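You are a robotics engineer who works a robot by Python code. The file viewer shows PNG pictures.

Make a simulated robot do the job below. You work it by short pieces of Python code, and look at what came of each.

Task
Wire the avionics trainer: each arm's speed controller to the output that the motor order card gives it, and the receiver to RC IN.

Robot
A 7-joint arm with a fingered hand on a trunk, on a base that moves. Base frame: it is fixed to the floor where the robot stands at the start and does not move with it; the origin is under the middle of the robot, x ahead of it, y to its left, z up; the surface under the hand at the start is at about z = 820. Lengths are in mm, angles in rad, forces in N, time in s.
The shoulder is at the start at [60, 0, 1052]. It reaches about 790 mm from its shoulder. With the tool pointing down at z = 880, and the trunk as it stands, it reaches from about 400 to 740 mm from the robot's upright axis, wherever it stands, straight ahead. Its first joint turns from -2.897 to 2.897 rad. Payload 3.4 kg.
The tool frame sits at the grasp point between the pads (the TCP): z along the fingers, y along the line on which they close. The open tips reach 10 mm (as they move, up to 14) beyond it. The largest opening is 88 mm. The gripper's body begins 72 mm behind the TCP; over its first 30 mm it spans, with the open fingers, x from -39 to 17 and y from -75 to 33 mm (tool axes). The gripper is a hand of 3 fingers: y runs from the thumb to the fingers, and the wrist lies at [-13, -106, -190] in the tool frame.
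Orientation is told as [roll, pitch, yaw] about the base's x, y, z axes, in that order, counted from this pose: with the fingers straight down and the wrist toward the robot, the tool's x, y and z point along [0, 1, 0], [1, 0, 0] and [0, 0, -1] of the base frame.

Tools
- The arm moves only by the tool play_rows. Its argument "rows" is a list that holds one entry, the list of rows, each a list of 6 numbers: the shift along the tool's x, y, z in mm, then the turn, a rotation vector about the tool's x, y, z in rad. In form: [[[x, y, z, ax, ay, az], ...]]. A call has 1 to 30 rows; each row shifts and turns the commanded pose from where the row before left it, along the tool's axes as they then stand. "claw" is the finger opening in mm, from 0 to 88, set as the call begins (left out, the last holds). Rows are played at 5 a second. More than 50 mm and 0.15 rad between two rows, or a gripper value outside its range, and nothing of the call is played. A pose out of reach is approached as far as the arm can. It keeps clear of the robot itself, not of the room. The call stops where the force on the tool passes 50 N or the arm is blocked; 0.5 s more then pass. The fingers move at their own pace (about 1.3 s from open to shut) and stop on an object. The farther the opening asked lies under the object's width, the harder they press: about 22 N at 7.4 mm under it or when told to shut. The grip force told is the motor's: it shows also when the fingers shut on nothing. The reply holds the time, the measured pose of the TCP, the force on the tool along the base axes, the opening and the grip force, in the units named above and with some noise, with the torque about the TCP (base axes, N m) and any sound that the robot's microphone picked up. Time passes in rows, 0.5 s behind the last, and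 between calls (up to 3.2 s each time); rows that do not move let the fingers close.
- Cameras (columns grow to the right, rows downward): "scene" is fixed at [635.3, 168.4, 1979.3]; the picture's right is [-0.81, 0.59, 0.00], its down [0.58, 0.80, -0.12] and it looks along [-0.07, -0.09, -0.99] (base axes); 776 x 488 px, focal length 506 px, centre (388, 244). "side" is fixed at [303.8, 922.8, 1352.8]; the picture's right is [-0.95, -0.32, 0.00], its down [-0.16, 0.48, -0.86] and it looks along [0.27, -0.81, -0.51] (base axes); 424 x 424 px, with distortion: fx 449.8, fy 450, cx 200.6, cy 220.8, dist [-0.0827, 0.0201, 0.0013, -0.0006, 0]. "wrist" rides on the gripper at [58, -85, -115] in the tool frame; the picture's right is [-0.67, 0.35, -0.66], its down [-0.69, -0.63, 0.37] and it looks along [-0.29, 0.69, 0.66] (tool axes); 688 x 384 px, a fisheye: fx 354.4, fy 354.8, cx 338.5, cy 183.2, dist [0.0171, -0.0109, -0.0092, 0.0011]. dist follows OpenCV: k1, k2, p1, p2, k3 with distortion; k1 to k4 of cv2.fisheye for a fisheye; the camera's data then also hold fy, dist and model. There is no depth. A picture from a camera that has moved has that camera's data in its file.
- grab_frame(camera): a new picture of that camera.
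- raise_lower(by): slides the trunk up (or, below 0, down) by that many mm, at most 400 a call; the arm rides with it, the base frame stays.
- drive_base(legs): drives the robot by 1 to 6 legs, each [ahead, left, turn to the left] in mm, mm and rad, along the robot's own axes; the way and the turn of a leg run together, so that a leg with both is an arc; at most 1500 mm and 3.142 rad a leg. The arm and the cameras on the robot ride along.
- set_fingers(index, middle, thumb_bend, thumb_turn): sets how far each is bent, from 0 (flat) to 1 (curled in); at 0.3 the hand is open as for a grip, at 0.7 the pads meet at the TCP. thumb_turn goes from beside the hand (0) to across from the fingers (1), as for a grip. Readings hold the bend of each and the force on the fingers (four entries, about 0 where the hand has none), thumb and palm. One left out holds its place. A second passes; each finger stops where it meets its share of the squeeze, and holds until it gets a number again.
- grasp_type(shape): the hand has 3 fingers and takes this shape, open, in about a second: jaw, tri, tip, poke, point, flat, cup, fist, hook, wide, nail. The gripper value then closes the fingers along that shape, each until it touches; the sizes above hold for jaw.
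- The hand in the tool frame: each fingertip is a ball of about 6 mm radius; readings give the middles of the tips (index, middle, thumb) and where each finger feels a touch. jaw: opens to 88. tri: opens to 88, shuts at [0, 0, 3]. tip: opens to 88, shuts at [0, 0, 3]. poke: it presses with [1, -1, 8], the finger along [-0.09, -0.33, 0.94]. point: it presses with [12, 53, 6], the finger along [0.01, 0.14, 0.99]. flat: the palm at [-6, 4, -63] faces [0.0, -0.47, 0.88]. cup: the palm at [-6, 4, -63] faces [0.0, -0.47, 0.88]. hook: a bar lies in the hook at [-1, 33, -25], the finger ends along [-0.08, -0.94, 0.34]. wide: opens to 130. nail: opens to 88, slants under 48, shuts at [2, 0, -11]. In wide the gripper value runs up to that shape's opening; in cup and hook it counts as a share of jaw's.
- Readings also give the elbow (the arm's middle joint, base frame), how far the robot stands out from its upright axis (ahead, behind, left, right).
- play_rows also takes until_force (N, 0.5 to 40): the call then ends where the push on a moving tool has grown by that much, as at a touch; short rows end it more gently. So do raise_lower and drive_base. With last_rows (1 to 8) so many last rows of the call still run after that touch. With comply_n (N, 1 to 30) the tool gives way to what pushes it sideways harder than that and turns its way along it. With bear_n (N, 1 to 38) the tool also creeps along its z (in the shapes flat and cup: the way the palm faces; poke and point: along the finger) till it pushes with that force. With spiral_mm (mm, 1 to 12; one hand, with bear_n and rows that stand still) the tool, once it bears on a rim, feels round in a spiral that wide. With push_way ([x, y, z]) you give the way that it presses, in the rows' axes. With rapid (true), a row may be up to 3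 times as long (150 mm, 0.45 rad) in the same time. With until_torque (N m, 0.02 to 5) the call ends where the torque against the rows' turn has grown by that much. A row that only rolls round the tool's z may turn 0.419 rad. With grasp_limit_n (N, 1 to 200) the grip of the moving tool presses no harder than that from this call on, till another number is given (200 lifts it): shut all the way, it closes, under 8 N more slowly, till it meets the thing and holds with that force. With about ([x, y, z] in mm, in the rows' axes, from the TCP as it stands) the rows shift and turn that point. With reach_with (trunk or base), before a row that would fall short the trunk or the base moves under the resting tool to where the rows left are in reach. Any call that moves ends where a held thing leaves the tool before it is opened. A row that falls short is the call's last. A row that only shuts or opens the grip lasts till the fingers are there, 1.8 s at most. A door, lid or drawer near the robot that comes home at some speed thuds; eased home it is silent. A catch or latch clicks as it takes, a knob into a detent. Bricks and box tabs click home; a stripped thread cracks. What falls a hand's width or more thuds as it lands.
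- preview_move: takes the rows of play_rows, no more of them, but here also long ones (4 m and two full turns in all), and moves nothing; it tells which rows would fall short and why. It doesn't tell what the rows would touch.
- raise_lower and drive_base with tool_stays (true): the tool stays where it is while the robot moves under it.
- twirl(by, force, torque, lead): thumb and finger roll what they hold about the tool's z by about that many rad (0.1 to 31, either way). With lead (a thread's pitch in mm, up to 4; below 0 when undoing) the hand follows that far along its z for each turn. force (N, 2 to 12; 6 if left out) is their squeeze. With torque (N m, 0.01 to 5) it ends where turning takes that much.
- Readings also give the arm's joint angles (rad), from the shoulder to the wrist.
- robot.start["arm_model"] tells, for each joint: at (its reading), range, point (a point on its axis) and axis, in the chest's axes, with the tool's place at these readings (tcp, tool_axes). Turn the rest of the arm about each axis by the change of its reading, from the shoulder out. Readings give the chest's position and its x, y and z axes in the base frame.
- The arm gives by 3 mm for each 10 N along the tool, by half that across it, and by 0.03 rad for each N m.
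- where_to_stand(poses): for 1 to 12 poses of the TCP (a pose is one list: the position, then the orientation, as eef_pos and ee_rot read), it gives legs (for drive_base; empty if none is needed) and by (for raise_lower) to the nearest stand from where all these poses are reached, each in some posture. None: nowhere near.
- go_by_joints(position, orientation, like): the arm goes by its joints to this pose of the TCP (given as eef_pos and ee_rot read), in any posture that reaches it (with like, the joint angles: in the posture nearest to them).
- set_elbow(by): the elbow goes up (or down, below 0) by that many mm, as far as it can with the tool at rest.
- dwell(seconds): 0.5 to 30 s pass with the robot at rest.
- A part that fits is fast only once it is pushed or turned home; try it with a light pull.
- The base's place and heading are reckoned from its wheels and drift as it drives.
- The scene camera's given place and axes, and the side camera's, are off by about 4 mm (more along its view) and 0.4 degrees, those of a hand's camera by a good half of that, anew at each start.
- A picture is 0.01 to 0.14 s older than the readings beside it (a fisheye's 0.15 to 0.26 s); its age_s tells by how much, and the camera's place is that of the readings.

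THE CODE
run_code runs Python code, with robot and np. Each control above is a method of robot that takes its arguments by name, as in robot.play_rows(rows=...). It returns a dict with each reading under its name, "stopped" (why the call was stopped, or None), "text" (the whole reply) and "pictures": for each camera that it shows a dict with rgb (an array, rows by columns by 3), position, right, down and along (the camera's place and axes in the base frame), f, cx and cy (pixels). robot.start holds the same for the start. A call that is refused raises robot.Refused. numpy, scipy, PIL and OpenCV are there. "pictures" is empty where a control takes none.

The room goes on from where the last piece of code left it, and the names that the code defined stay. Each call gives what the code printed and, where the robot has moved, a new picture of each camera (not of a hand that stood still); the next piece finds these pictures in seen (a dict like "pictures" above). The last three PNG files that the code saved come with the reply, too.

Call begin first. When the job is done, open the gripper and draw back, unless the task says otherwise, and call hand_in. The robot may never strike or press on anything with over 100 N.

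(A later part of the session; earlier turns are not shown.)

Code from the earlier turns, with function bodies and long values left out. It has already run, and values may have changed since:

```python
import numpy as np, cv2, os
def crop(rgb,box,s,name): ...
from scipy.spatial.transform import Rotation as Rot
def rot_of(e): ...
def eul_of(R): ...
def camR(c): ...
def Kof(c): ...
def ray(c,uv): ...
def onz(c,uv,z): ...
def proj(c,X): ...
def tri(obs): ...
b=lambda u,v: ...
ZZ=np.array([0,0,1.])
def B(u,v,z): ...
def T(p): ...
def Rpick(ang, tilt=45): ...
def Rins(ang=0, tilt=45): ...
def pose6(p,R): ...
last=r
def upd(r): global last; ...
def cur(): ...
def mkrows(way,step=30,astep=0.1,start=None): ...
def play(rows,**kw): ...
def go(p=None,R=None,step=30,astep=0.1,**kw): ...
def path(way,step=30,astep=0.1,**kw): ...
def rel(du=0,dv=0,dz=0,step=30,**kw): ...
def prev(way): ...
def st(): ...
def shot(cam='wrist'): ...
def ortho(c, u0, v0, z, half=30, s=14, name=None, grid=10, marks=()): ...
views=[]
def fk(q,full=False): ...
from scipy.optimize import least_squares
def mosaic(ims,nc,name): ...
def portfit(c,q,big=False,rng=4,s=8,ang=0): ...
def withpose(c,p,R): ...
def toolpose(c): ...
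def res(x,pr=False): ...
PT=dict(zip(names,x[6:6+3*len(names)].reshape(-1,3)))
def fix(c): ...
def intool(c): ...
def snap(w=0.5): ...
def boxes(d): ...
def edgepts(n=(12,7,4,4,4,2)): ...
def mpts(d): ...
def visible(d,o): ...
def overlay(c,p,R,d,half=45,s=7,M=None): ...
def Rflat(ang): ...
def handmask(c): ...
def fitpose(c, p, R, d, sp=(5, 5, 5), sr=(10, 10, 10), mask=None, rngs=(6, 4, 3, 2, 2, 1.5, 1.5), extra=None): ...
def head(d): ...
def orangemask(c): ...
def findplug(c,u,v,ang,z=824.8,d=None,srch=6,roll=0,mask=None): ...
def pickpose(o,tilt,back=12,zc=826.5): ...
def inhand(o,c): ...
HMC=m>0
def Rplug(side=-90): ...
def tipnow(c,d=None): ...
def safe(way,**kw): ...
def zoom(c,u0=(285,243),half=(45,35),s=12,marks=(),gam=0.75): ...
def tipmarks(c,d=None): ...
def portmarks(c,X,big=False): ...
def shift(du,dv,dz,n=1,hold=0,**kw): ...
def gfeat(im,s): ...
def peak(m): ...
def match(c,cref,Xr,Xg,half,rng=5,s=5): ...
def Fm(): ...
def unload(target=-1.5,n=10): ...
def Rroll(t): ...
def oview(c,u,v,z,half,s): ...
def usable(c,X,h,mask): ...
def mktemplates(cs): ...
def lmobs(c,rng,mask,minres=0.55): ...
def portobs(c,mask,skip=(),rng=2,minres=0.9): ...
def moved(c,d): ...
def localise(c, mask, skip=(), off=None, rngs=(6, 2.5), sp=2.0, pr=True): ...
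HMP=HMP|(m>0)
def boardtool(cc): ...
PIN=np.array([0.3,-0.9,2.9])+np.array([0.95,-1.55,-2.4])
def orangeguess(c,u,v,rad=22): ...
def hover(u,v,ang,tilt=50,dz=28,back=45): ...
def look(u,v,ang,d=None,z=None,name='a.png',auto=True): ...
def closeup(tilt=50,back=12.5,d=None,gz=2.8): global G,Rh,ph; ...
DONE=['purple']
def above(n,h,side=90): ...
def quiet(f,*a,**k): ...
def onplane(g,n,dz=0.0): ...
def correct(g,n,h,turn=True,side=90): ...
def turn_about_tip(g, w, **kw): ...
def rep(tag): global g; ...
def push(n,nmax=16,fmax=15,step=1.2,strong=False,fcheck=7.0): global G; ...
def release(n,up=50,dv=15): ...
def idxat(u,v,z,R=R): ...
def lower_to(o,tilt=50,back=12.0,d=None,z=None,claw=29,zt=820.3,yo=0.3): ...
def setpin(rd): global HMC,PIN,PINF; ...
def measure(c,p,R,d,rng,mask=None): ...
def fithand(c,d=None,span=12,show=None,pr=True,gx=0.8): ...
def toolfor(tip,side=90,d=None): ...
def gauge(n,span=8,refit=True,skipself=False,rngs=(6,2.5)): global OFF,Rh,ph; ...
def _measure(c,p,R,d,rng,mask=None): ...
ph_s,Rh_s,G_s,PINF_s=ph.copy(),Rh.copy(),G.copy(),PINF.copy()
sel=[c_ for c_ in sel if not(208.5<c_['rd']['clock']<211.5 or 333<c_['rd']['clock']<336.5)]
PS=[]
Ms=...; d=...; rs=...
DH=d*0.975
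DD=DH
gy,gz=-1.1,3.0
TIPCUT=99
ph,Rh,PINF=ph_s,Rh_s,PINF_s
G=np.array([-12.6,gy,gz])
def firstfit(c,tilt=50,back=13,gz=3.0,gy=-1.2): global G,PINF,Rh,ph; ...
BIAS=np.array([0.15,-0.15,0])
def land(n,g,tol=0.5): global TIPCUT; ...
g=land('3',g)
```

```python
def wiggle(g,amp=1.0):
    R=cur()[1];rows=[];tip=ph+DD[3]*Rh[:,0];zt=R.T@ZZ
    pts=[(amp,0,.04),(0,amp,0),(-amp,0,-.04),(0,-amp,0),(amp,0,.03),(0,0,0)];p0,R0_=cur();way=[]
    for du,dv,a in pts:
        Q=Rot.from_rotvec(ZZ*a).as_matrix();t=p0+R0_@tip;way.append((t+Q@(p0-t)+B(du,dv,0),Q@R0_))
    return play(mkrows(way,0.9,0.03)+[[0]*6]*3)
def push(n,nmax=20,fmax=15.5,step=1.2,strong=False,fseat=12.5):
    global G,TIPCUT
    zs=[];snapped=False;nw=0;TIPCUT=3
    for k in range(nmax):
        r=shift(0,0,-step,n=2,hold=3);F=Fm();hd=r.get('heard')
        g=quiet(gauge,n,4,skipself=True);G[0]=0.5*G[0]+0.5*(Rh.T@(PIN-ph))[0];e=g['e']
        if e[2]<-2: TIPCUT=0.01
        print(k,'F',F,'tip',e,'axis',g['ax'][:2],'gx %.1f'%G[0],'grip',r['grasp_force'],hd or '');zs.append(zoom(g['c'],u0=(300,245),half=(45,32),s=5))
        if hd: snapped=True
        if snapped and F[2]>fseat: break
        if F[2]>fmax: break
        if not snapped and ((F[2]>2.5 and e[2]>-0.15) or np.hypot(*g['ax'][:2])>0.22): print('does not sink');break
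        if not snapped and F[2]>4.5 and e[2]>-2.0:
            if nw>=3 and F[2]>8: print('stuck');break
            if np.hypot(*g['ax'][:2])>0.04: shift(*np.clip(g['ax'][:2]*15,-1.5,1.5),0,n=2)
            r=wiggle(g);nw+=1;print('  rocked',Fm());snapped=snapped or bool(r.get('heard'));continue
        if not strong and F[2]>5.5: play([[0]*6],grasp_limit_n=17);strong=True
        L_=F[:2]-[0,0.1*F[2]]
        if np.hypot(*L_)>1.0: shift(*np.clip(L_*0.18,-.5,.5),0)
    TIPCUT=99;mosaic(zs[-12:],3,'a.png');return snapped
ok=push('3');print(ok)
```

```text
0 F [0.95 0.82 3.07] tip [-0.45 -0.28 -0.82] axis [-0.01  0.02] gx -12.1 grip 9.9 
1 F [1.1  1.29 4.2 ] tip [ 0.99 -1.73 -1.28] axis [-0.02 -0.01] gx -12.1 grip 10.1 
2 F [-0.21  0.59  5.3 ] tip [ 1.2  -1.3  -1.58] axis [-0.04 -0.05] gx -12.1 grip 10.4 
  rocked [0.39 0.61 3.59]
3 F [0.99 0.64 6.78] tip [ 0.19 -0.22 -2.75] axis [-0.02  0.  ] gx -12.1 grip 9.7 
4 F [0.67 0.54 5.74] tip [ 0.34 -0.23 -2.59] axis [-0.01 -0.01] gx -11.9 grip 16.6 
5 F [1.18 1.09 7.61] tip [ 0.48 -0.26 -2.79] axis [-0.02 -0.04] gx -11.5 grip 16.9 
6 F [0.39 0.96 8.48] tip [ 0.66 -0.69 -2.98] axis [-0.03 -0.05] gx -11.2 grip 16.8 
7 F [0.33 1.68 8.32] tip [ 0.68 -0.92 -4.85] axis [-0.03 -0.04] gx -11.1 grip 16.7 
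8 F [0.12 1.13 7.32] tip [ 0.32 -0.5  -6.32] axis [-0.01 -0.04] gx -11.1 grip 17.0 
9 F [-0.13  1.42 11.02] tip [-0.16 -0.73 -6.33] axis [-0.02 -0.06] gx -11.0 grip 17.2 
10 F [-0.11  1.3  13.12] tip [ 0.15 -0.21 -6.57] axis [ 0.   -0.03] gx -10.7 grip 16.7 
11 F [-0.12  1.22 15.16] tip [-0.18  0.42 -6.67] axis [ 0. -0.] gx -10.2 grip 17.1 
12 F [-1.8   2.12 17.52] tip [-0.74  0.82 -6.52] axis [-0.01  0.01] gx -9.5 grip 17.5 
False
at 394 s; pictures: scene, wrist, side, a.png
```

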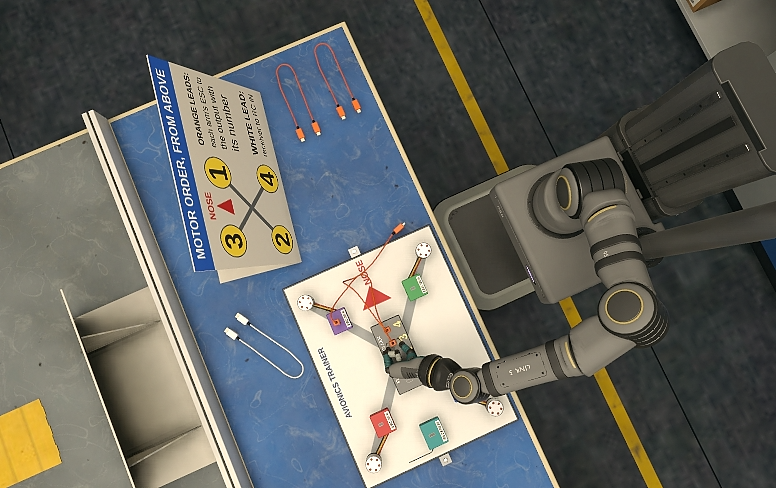

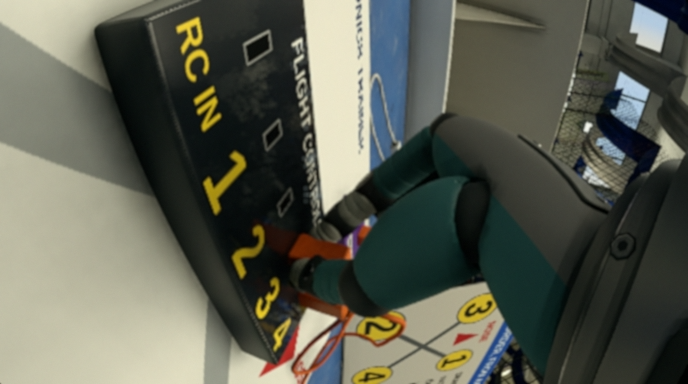

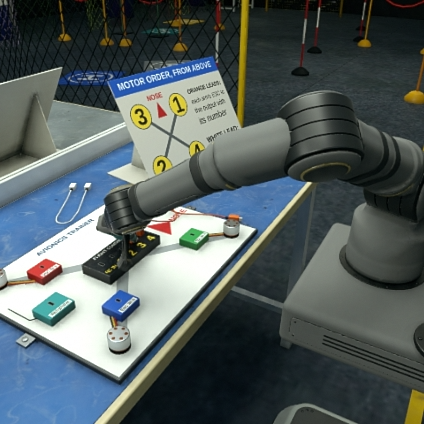

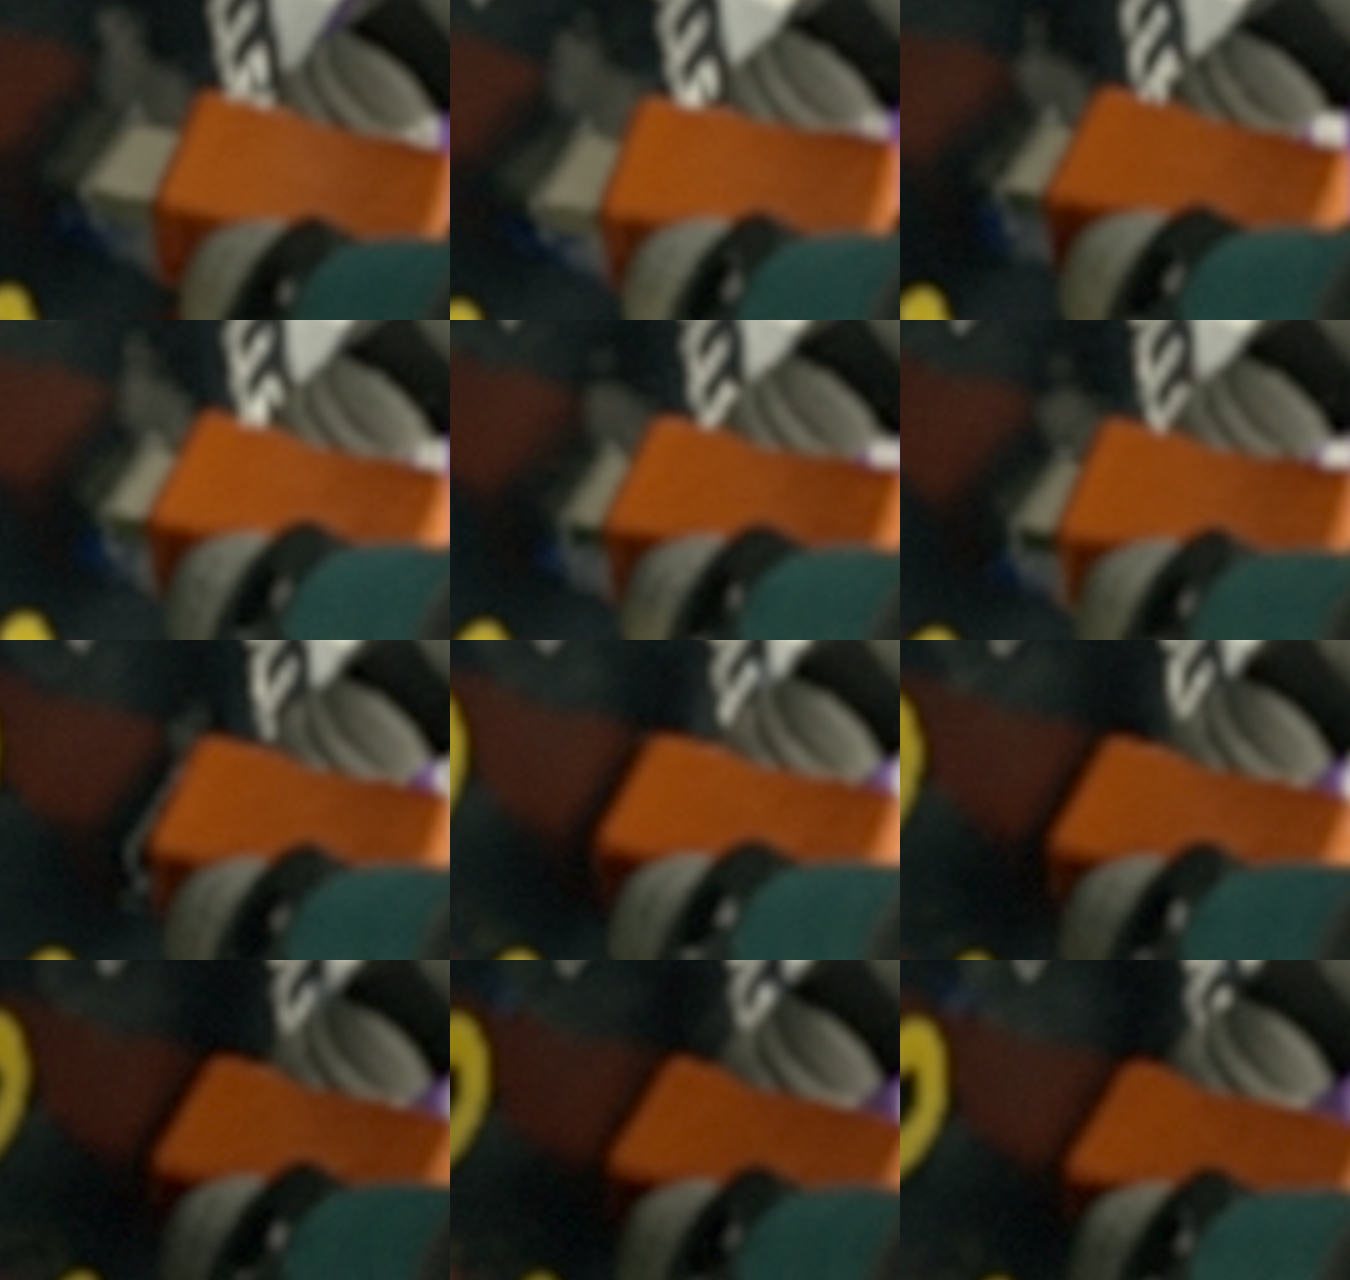

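```python
print([(c_['rd']['clock'],c_['rd'].get('heard')) for c_ in views if c_['rd'].get('heard')])
HEARD=[]
def upd(r):
    global last
    if 'eef_pos' in r: last=r
    if r.get('stopped'): print('STOPPED:',r['stopped'][:70])
    if r.get('heard'): HEARD.append((r.get('clock'),r['heard']));print('SOUND',r['heard'])
    return r
quiet(unload,-3.0,14);print('pull',Fm());TIPCUT=0.01;g=gauge('3',4,skipself=True);TIPCUT=99;mosaic([g['im']],1,'a.png');print(HEARD)
```

```text
[(144.5, 'snap'), (385.6, 'snap')]
pull [ 0.31 -0.17 -4.51]
loc n 9 med px 0.42 max 0.8 d [ 0.22 -0.96  0.12 -0.67 -0.4  -3.15] sd [0.14 0.12 0.16]
in hand [ 6.79 -4.77 10.18] pivot 42.3 width [ 0. -1.  0.] n 10 7 g [-9.52 -1.12  3.01] pin [ 0.96 -2.34  3.59]
tip-port [-0.63  1.61 -4.21] axis [-0.02  0.1  -1.  ] width [-1.   -0.03  0.02] F [ 0.54 -0.62 -5.01]
[]
at 399 s; pictures: scene, wrist, side, a.png
```

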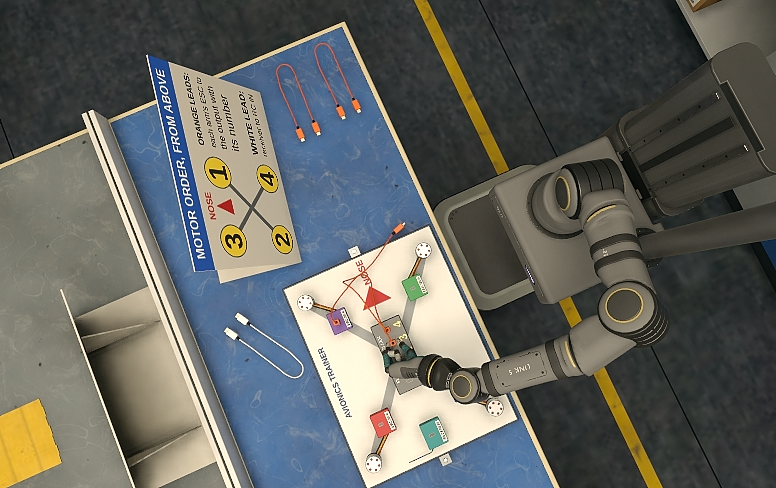

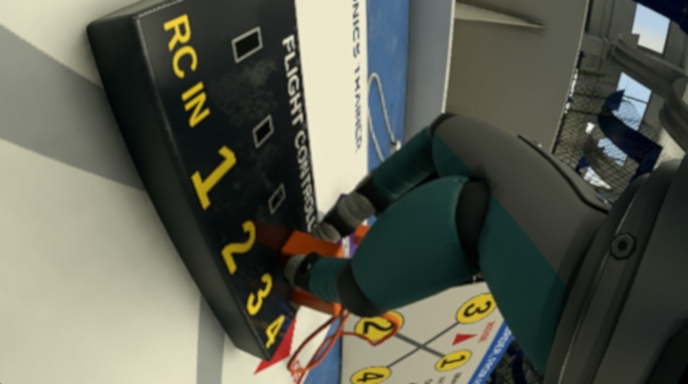

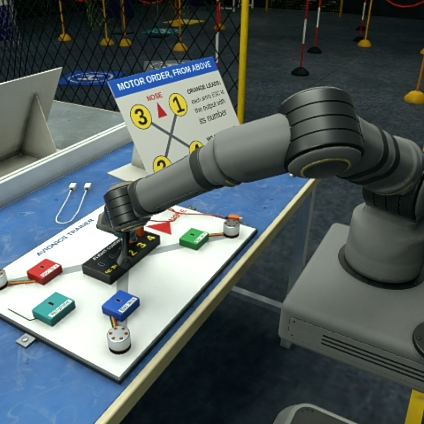

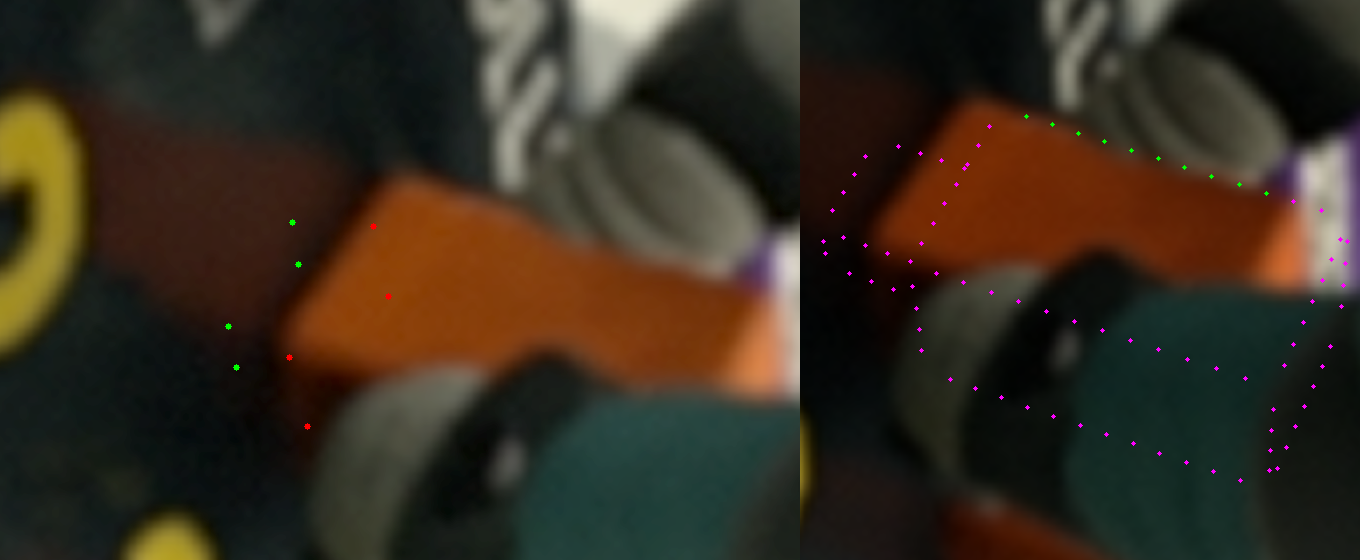

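```python
def release(n,up=50,dv=15,pull=-1.0):
    quiet(unload,pull);print('pull',Fm());c=snap(0);z1=zoom(c,u0=(300,243),half=(45,35),s=6)
    play([[0]*6]*4,claw=28,grasp_limit_n=10)
    play([[0,0,-4,0,0,0]]*4);c=snap();st();z2=zoom(c,u0=(290,255),half=(45,35),s=6)
    play([[0,0,-5,0,0,0]]*4);rel(dv=dv,dz=up);DONE.append(n);mosaic([z1,z2],2,'b.png')
for k in range(8):
    shift(0,0,-1.5,n=2,hold=3);print(Fm())
    if Fm()[2]>7: break
release('3',pull=0);c=snap();print(HEARD)
crop(shot('scene')['rgb'],(280,180,460,400),5,'a.png')
```

```text
[ 1.4   0.93 -1.31]
[0.11 1.7  3.94]
[0.19 2.24 5.68]
[-0.71  1.18 10.23]
pull [-1.    0.47 -1.37]
t 412.5 TCP(uvz) [610.32 406.99 880.3 ] zax [ 0.   -0.67 -0.74] yax [ 1.    0.03 -0.02] F [-0.06 -0.1   0.22] w 28.4 g 0.1
   q [-1.316, 0.976, -0.941, 1.665, -0.302, 0.625, 0.67] elbow [ 234.18  478.75 1184.3 ] tips [0.6, 19.4, 3.7] [0.2, -20.6, 1.6]
[]
at 415 s; pictures: scene, wrist, side, b.png, a.png
```

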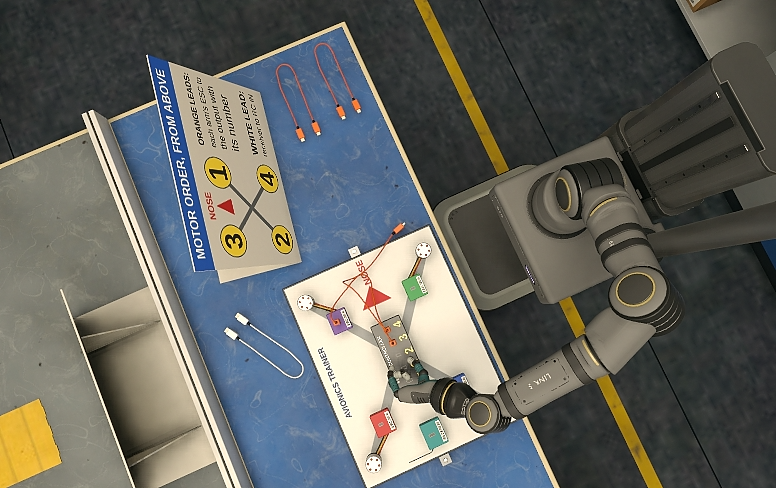

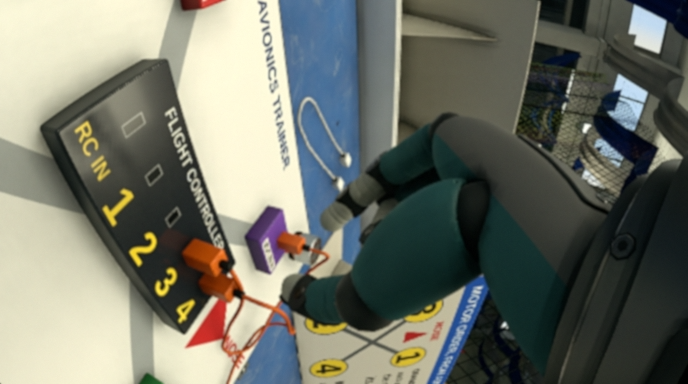

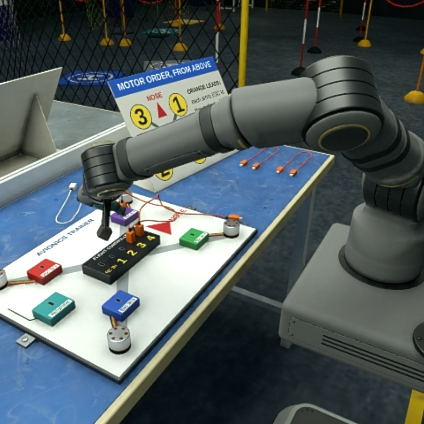

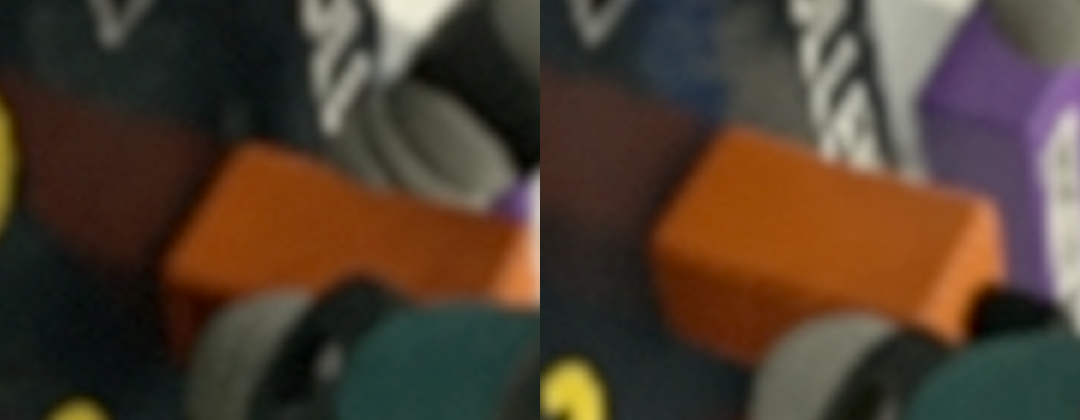

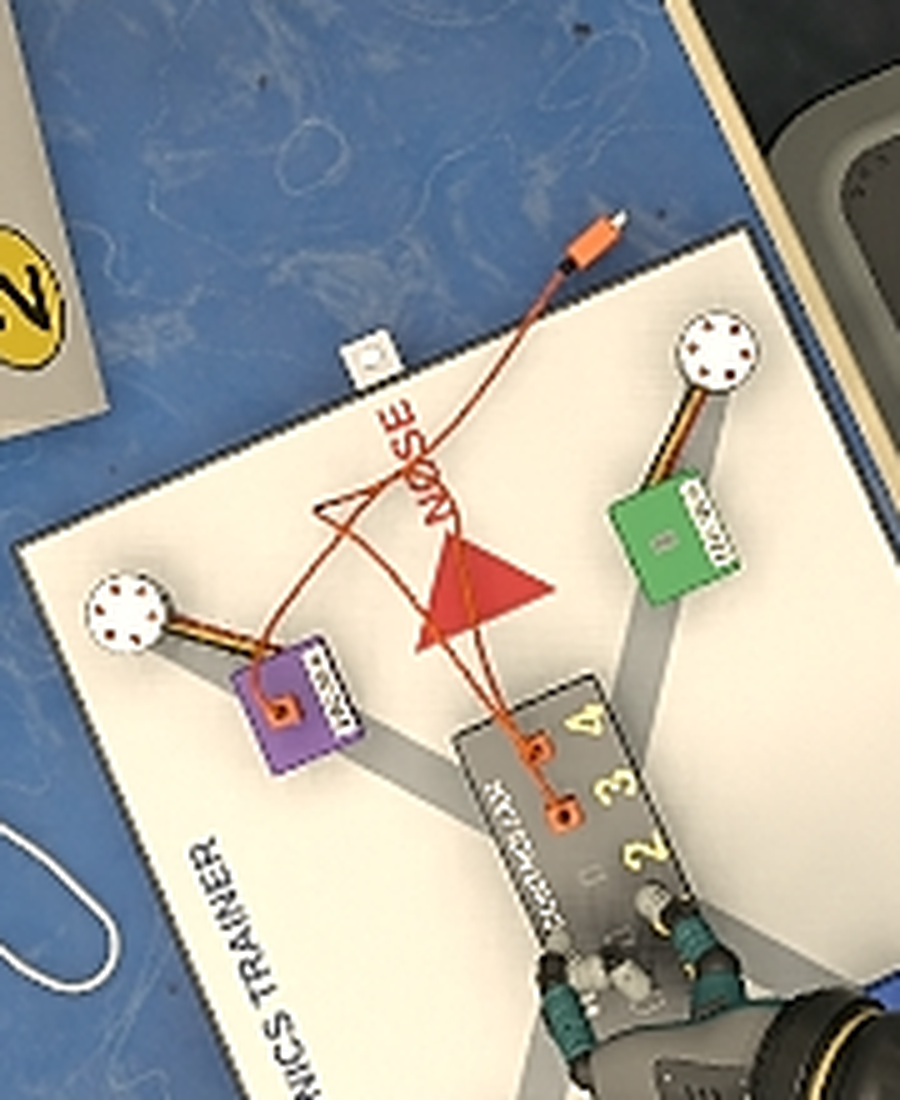

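```python
safe([(B(590,400,1000),Rroll(-10)),(B(560,250,1000),Rroll(35))]);st()
r=upd(robot.drive_base(legs=[[0,-330,0]]));st();print(r['robot x, y, heading'],T(r['chest position']))
GAM=1.6;DO=np.array([23.35,13.4,11.2,7.45,7.9,3.9]);ZT=825.2
safe([(B(565,-170,950),Rpick(88,50)),hover(571,-134,88,dz=35,back=55)]);st();c,o=look(571,-134,88)
```

```text
t 418.5 TCP(uvz) [561.36 248.24 997.9 ] zax [-0.    0.58 -0.82] yax [1. 0. 0.] F [-0.17 -0.14  0.  ] w 28.4 g 0.0
   q [-0.529, 0.246, -1.031, 2.087, 1.325, 0.986, -1.072] elbow [ 233.56  281.1  1300.4 ] tips [0.6, 19.4, 3.7] [0.2, -20.6, 1.6]
t 420.9 TCP(uvz) [562.93 -89.62 998.3 ] zax [ 0.    0.58 -0.82] yax [ 1. -0. -0.] F [ 0.79 -0.85  0.  ] w 28.4 g 0.0
   q [-0.529, 0.246, -1.03, 2.087, 1.325, 0.986, -1.07] elbow [ 232.37  -54.79 1301.2 ] tips [0.6, 19.4, 3.7] [0.2, -20.6, 1.6]
[72.6, -86.4, -0.202] [  89.44  -70.14 1051.9 ]
t 423.0 TCP(uvz) [ 568.14 -189.62  859.9 ] zax [ 0.02  0.77 -0.64] yax [ 1.   -0.03 -0.  ] F [ 0.92 -0.01  0.5 ] w 28.4 g 0.0
   q [0.141, 0.96, -0.707, 1.768, 1.737, 1.487, -1.379] elbow [ 373.17 -121.26 1180.6 ] tips [0.6, 19.4, 3.7] [0.2, -20.6, 1.6]
plug front [ 568.54 -125.88  825.18] head 88.8 70 69
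at 424 s; pictures: scene, wrist, side, a.png
```

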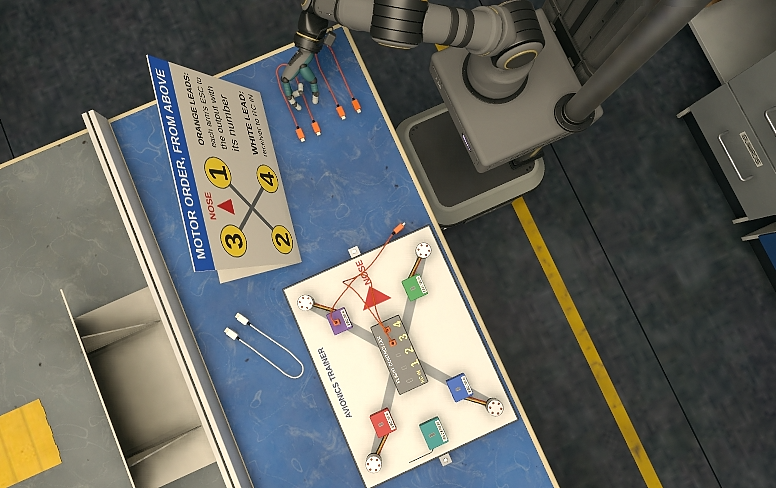

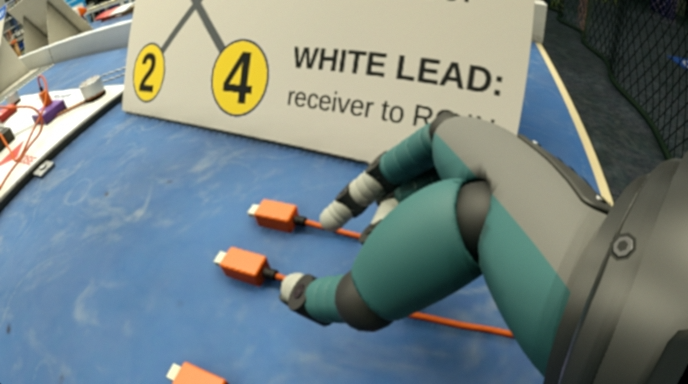

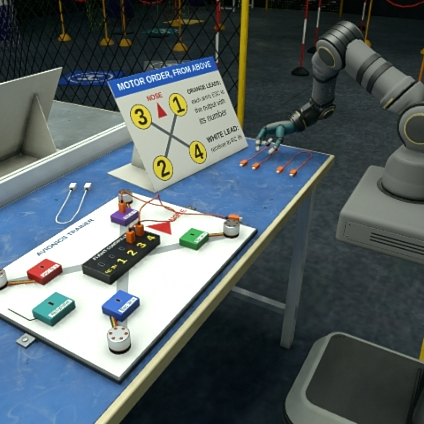

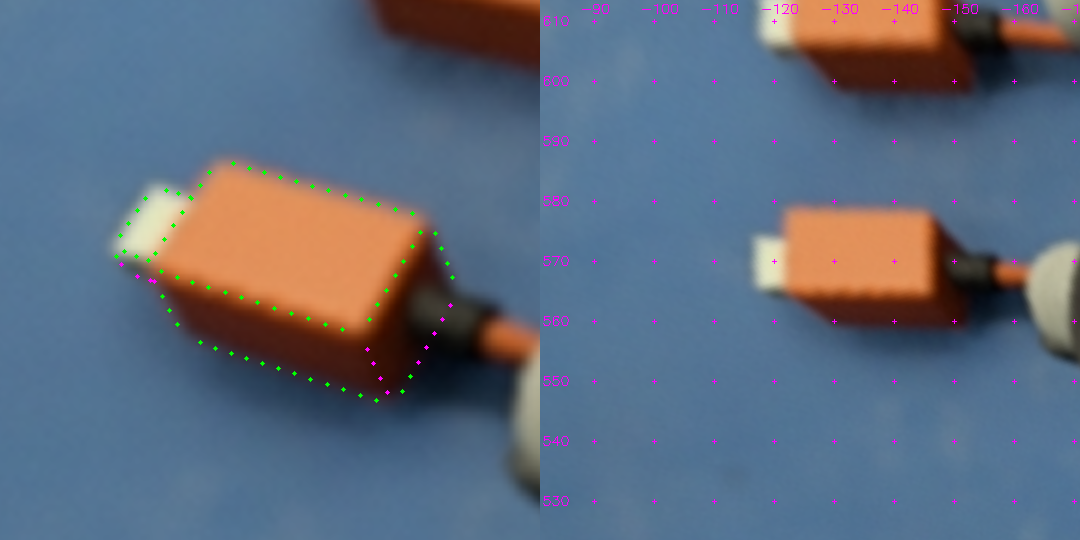

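```python
def closeup(tilt=50,back=12.5,gz=3.0,gy=-1.2):
    r=play([[0]*6]*8,claw=0,grasp_limit_n=10)
    if r['stopped']: play([[0]*6]*6,claw=0)
    shift(0,0,12,n=4);c3=snap();st();print('touch',last.get('touch'))
    return c3,firstfit(c3,tilt,back,gz,gy)
c,o=lower_to(o,back=12.5);z0=zoom(c,u0=(315,245),half=(40,40),s=7,gam=1)
c3,sh=closeup();mosaic([z0]+sh,2,'a.png')
for ang in(-90,-70,-45):
    print(ang,robot.where_to_stand(poses=[pose6(B(600,140,z),Rpick(ang,50)) for z in(829,880)])['text'].replace('\n',' '))
```

```text
plug front [ 568.99 -126.08  825.16] head 88.6 51 38
residual [-1.34 -1.48 -7.13]
STOPPED: stopped in row 9: the force on the tool changed by as much as was aske
t 429.3 TCP(uvz) [ 568.71 -140.84  828.8 ] zax [ 0.02  0.77 -0.64] yax [ 1.   -0.02  0.01] F [ 1.   -0.96  2.7 ] w 28.1 g 0.0
   q [0.058, 0.976, -0.651, 1.868, 1.827, 1.422, -1.478] elbow [ 381.29 -103.69 1177.4 ] tips [0.1, 20.9, 3.4] [-0.5, -21.4, 2.4]
touch [None, None, [-3.8, -21.9, 10.3]] [0.0, 0.0, 0.0, 0.1, 2.6, 0.0]
t 433.3 TCP(uvz) [ 569.26 -141.03  841.1 ] zax [ 0.02  0.77 -0.64] yax [ 1.   -0.02  0.01] F [-0.04  0.15  0.24] w 5.7 g 5.0
   q [0.047, 0.941, -0.661, 1.883, 1.81, 1.419, -1.463] elbow [ 375.81  -98.11 1183.8 ] tips [-0.3, 9.4, 4.2] [0.5, -13.1, 3.2]
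touch [[0.4, 6.0, 3.7], None, [0.3, -7.9, 3.4]]
in hand [ 6.53 -3.64 12.93] pivot 51.7 width [-0.04 -1.   -0.01] n 47 47 g [-12.33  -0.79   2.75] pin [ 0.26 -1.27  3.6 ]
-90 legs: [[150.0, 225.0, 0.0]] by: -200.0
-70 legs: [[75.0, 225.0, 0.0]] by: -100.0
-45 legs: [[75.0, 150.0, 0.0]] by: 0.0
at 433 s; pictures: scene, wrist, side, a.png
```

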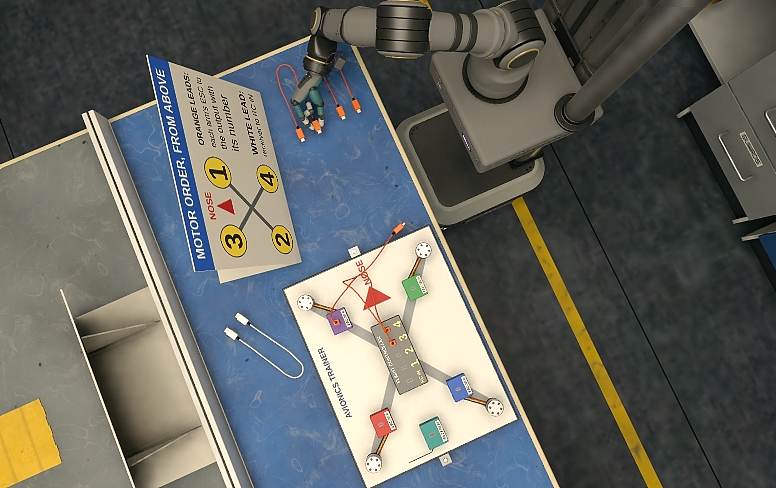

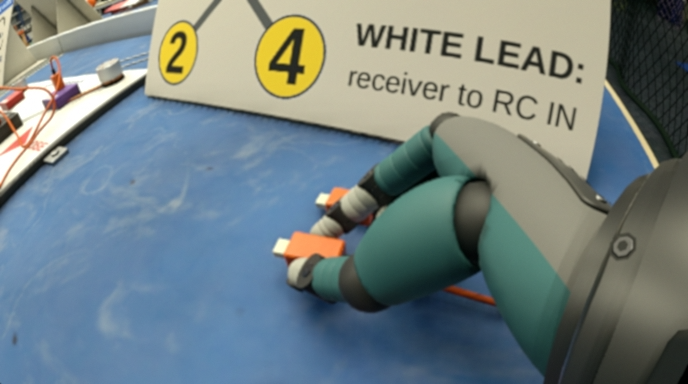

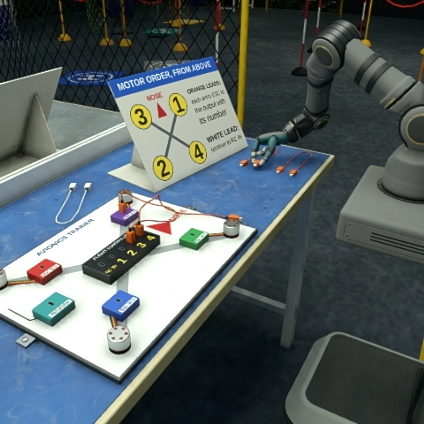

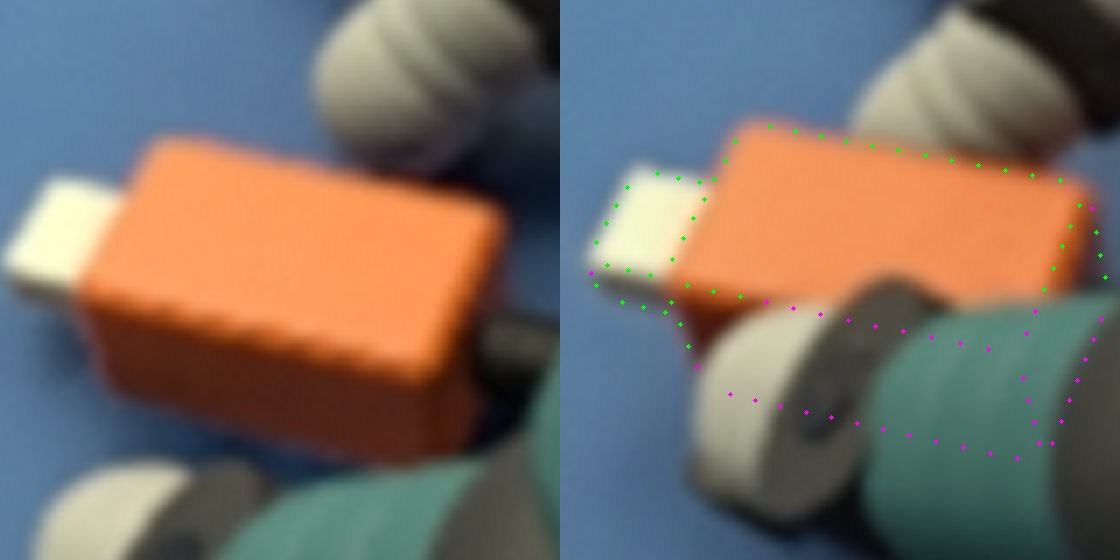

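```python
r=play([[0]*6]*5,claw=0,grasp_limit_n=11);print(r['grasp_force'],r['finger forces'],r['gripper_width'])
safe([(cur()[0]+ZZ*50,None),(B(580,-60,930),Rroll(20))],step=15,astep=0.08);c=snap();st();sh=[];ph,Rh=fithand(c,span=8,show=sh);mosaic(sh,1,'a.png')
```

```text
4.9 [6.0, 0.0, 0.1, 0.0, 5.9, 0.1] 6.8
t 437.6 TCP(uvz) [579.71 -59.37 930.5 ] zax [-0.    0.33 -0.94] yax [ 1. -0. -0.] F [-0.18  0.22 -0.27] w 6.6 g 4.5
   q [-0.667, 0.332, -0.941, 2.152, 1.445, 0.632, -1.22] elbow [ 249.57  -27.51 1294.7 ] tips [1.9, 9.0, 4.9] [1.2, -13.5, 2.3]
in hand [ 7.87 -3.81 12.42] pivot 47.9 width [-0.04 -1.   -0.01] n 49 44 g [-12.51  -0.77   2.43] pin [ 0.51 -1.35  3.56]
at 438 s; pictures: scene, wrist, side, a.png
```

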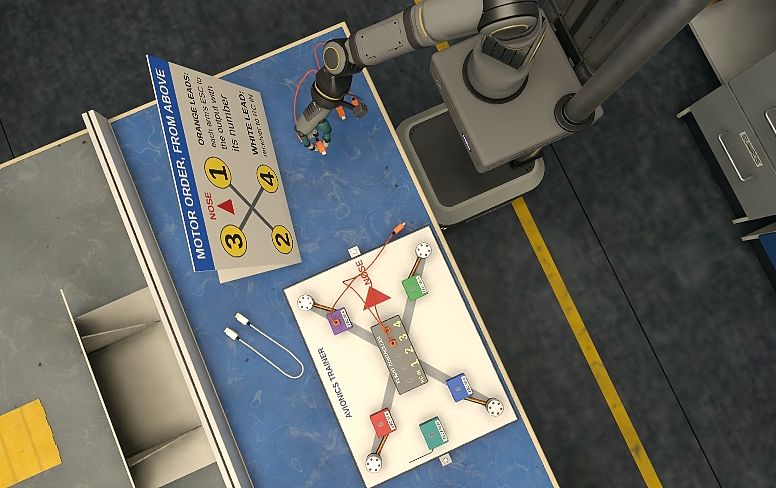

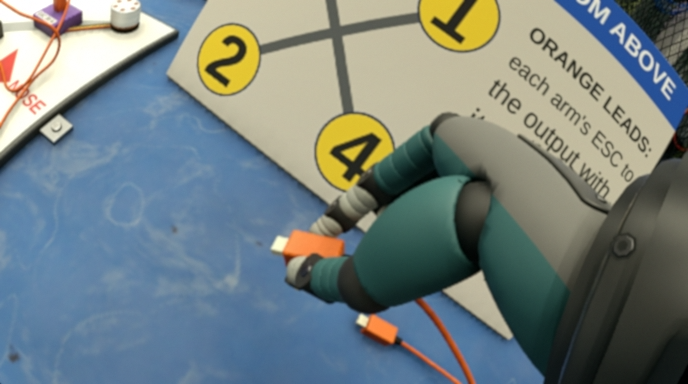

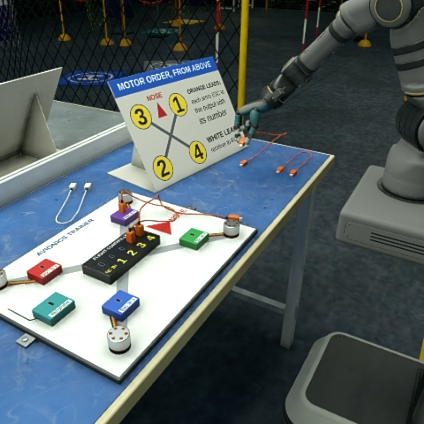

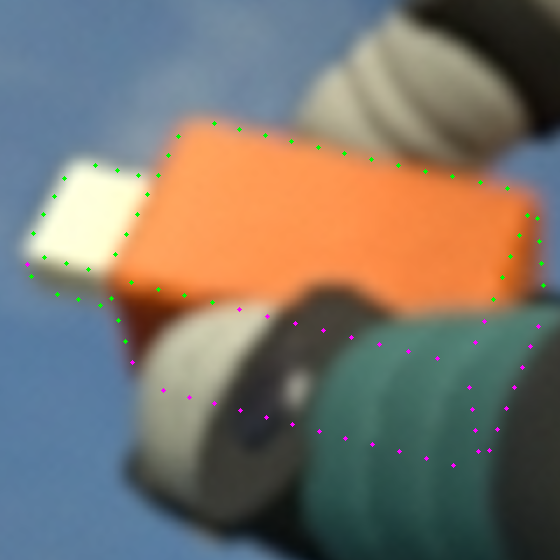

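```python
def putdown(u,v,ang,claw=29):
    R=Rflat(ang)@Rh.T;p=B(u,v,826)-R@ph
    safe([(p+ZZ*30,R),(p+ZZ*7,R)],step=12,astep=0.08);r=shift(0,0,-13,n=13,until_force=1.5);st()
    play([[0]*6]*4,claw=claw);shift(0,0,14,n=2)
putdown(580,-40,90)
safe([hover(580,-40,90,dz=30,back=45)]);c,o=look(580,-40,90)
c,o=lower_to(o,back=12.5,yo=1.8);z0=zoom(c,u0=(315,245),half=(40,40),s=7,gam=1)
if Fm()[2]>1.0: shift(0,0,0.5)
c3,sh=closeup();mosaic([z0]+sh,2,'a.png')
```

```text
STOPPED: stopped in row 8: the force on the tool changed by as much as was aske
t 441.8 TCP(uvz) [583.7  -53.61 828.7 ] zax [ 0.01  0.74 -0.67] yax [ 1.   -0.04 -0.02] F [1.12 0.03 0.4 ] w 6.3 g 5.3
   q [-0.187, 0.869, -0.613, 2.018, 1.976, 1.232, -1.47] elbow [ 366.81  -48.09 1200.  ] tips [0.1, 9.1, 3.9] [0.9, -13.6, 3.2]
plug front [581.32 -39.13 825.16] head 78.9 68 63
plug front [581.3  -38.88 825.17] head 78.5 55 43
residual [ 2.21 -1.22 -8.04]
STOPPED: stopped in row 11: the force on the tool changed by as much as was ask
t 452.0 TCP(uvz) [581.95 -56.44 830.3 ] zax [ 0.15  0.75 -0.65] yax [ 0.98 -0.2  -0.  ] F [ 0.33 -0.93  2.26] w 28.2 g 0.0
   q [-0.204, 0.827, -0.586, 2.138, 2.152, 1.194, -1.517] elbow [ 356.64  -45.44 1207.5 ] tips [0.7, 20.4, 3.1] [0.1, -21.2, 2.7]
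touch [None, None, [-4.3, -23.2, 10.8]] [0.0, 0.0, 0.0, 0.0, 2.6, 0.0]
t 457.3 TCP(uvz) [581.8  -55.24 841.4 ] zax [ 0.15  0.75 -0.65] yax [ 0.98 -0.2  -0.  ] F [-0.27 -0.21 -0.19] w 6.6 g 4.7
   q [-0.216, 0.782, -0.602, 2.155, 2.128, 1.176, -1.497] elbow [ 354.11  -43.63 1216.7 ] tips [0.5, 7.1, 4.8] [0.7, -14.1, 3.0]
touch [[0.8, 4.1, 3.7], None, [0.7, -9.8, 3.2]]
in hand [ 8.25 -4.59 14.12] pivot 50.2 width [ 0.01 -1.    0.06] n 49 46 g [-13.93  -0.94   2.83] pin [ 0.7  -3.08  3.61]
at 457 s; pictures: scene, wrist, side, a.png
```

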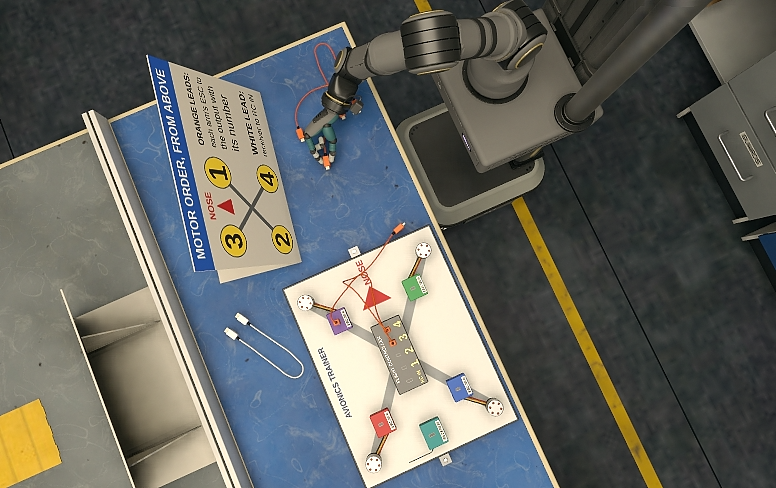

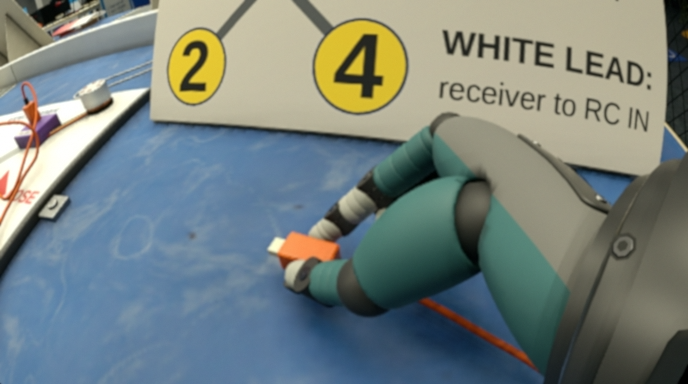

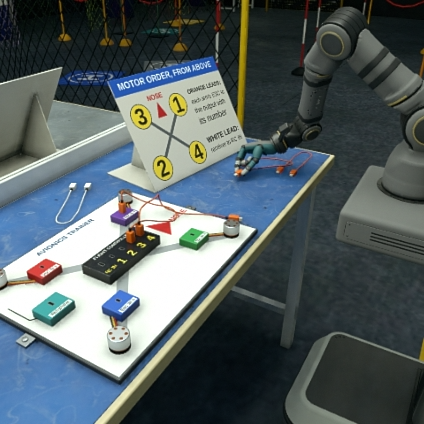

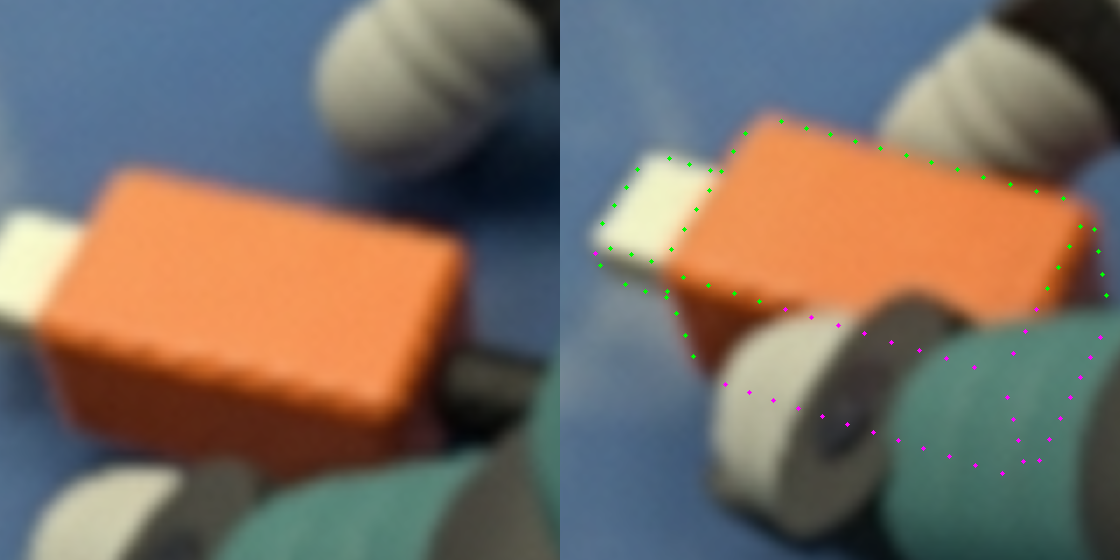

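```python
LIM=10
def setgrip(t):
    global LIM
    f=last['grasp_force']
    if abs(f-t)<2: return
    LIM=float(np.clip(t if f>0.7*LIM else t/0.45,5,22));play([[0]*6]*2,grasp_limit_n=LIM)
    if last['grasp_force']>t+3: LIM=t;play([[0]*6]*2,grasp_limit_n=LIM)
    print('limit',LIM,'grip',last['grasp_force'])
setgrip(10)
safe([(cur()[0]+ZZ*50,None),(B(600,0,940),Rroll(15))],step=15,astep=0.08);st()
r=upd(robot.drive_base(legs=[[0,230,0]],until_force=4));st();print(T(r['chest position']));setgrip(10)
c=snap();sh=[];ph,Rh=fithand(c,span=8,show=sh);mosaic(sh,1,'a.png')
```

```text
limit 22.0 grip 9.4
t 460.8 TCP(uvz) [599.59   2.   941.  ] zax [ 0.    0.26 -0.97] yax [ 1. -0.  0.] F [-0.59 -0.12 -0.2 ] w 7.3 g 9.5
   q [-0.757, 0.291, -0.798, 2.082, 1.21, 0.407, -0.89] elbow [ 237.48  -23.03 1296.7 ] tips [0.5, 7.1, 4.8] [0.0, -12.7, 1.9]
t 466.0 TCP(uvz) [597.64 238.16 940.9 ] zax [-0.    0.26 -0.96] yax [ 1.  0. -0.] F [ 0.01  0.92 -0.1 ] w 6.9 g 10.2
   q [-0.754, 0.291, -0.796, 2.084, 1.215, 0.407, -0.897] elbow [ 235.26  214.91 1297.5 ] tips [0.5, 7.1, 4.8] [0.9, -12.3, 3.3]
[  87.04  164.29 1052.  ]
in hand [ 8.48 -4.62 13.52] pivot 48.1 width [ 0.01 -1.    0.01] n 40 36 g [-13.48  -0.66   2.72] pin [ 0.69 -2.82  3.7 ]
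at 467 s; pictures: scene, wrist, side, a.png
```

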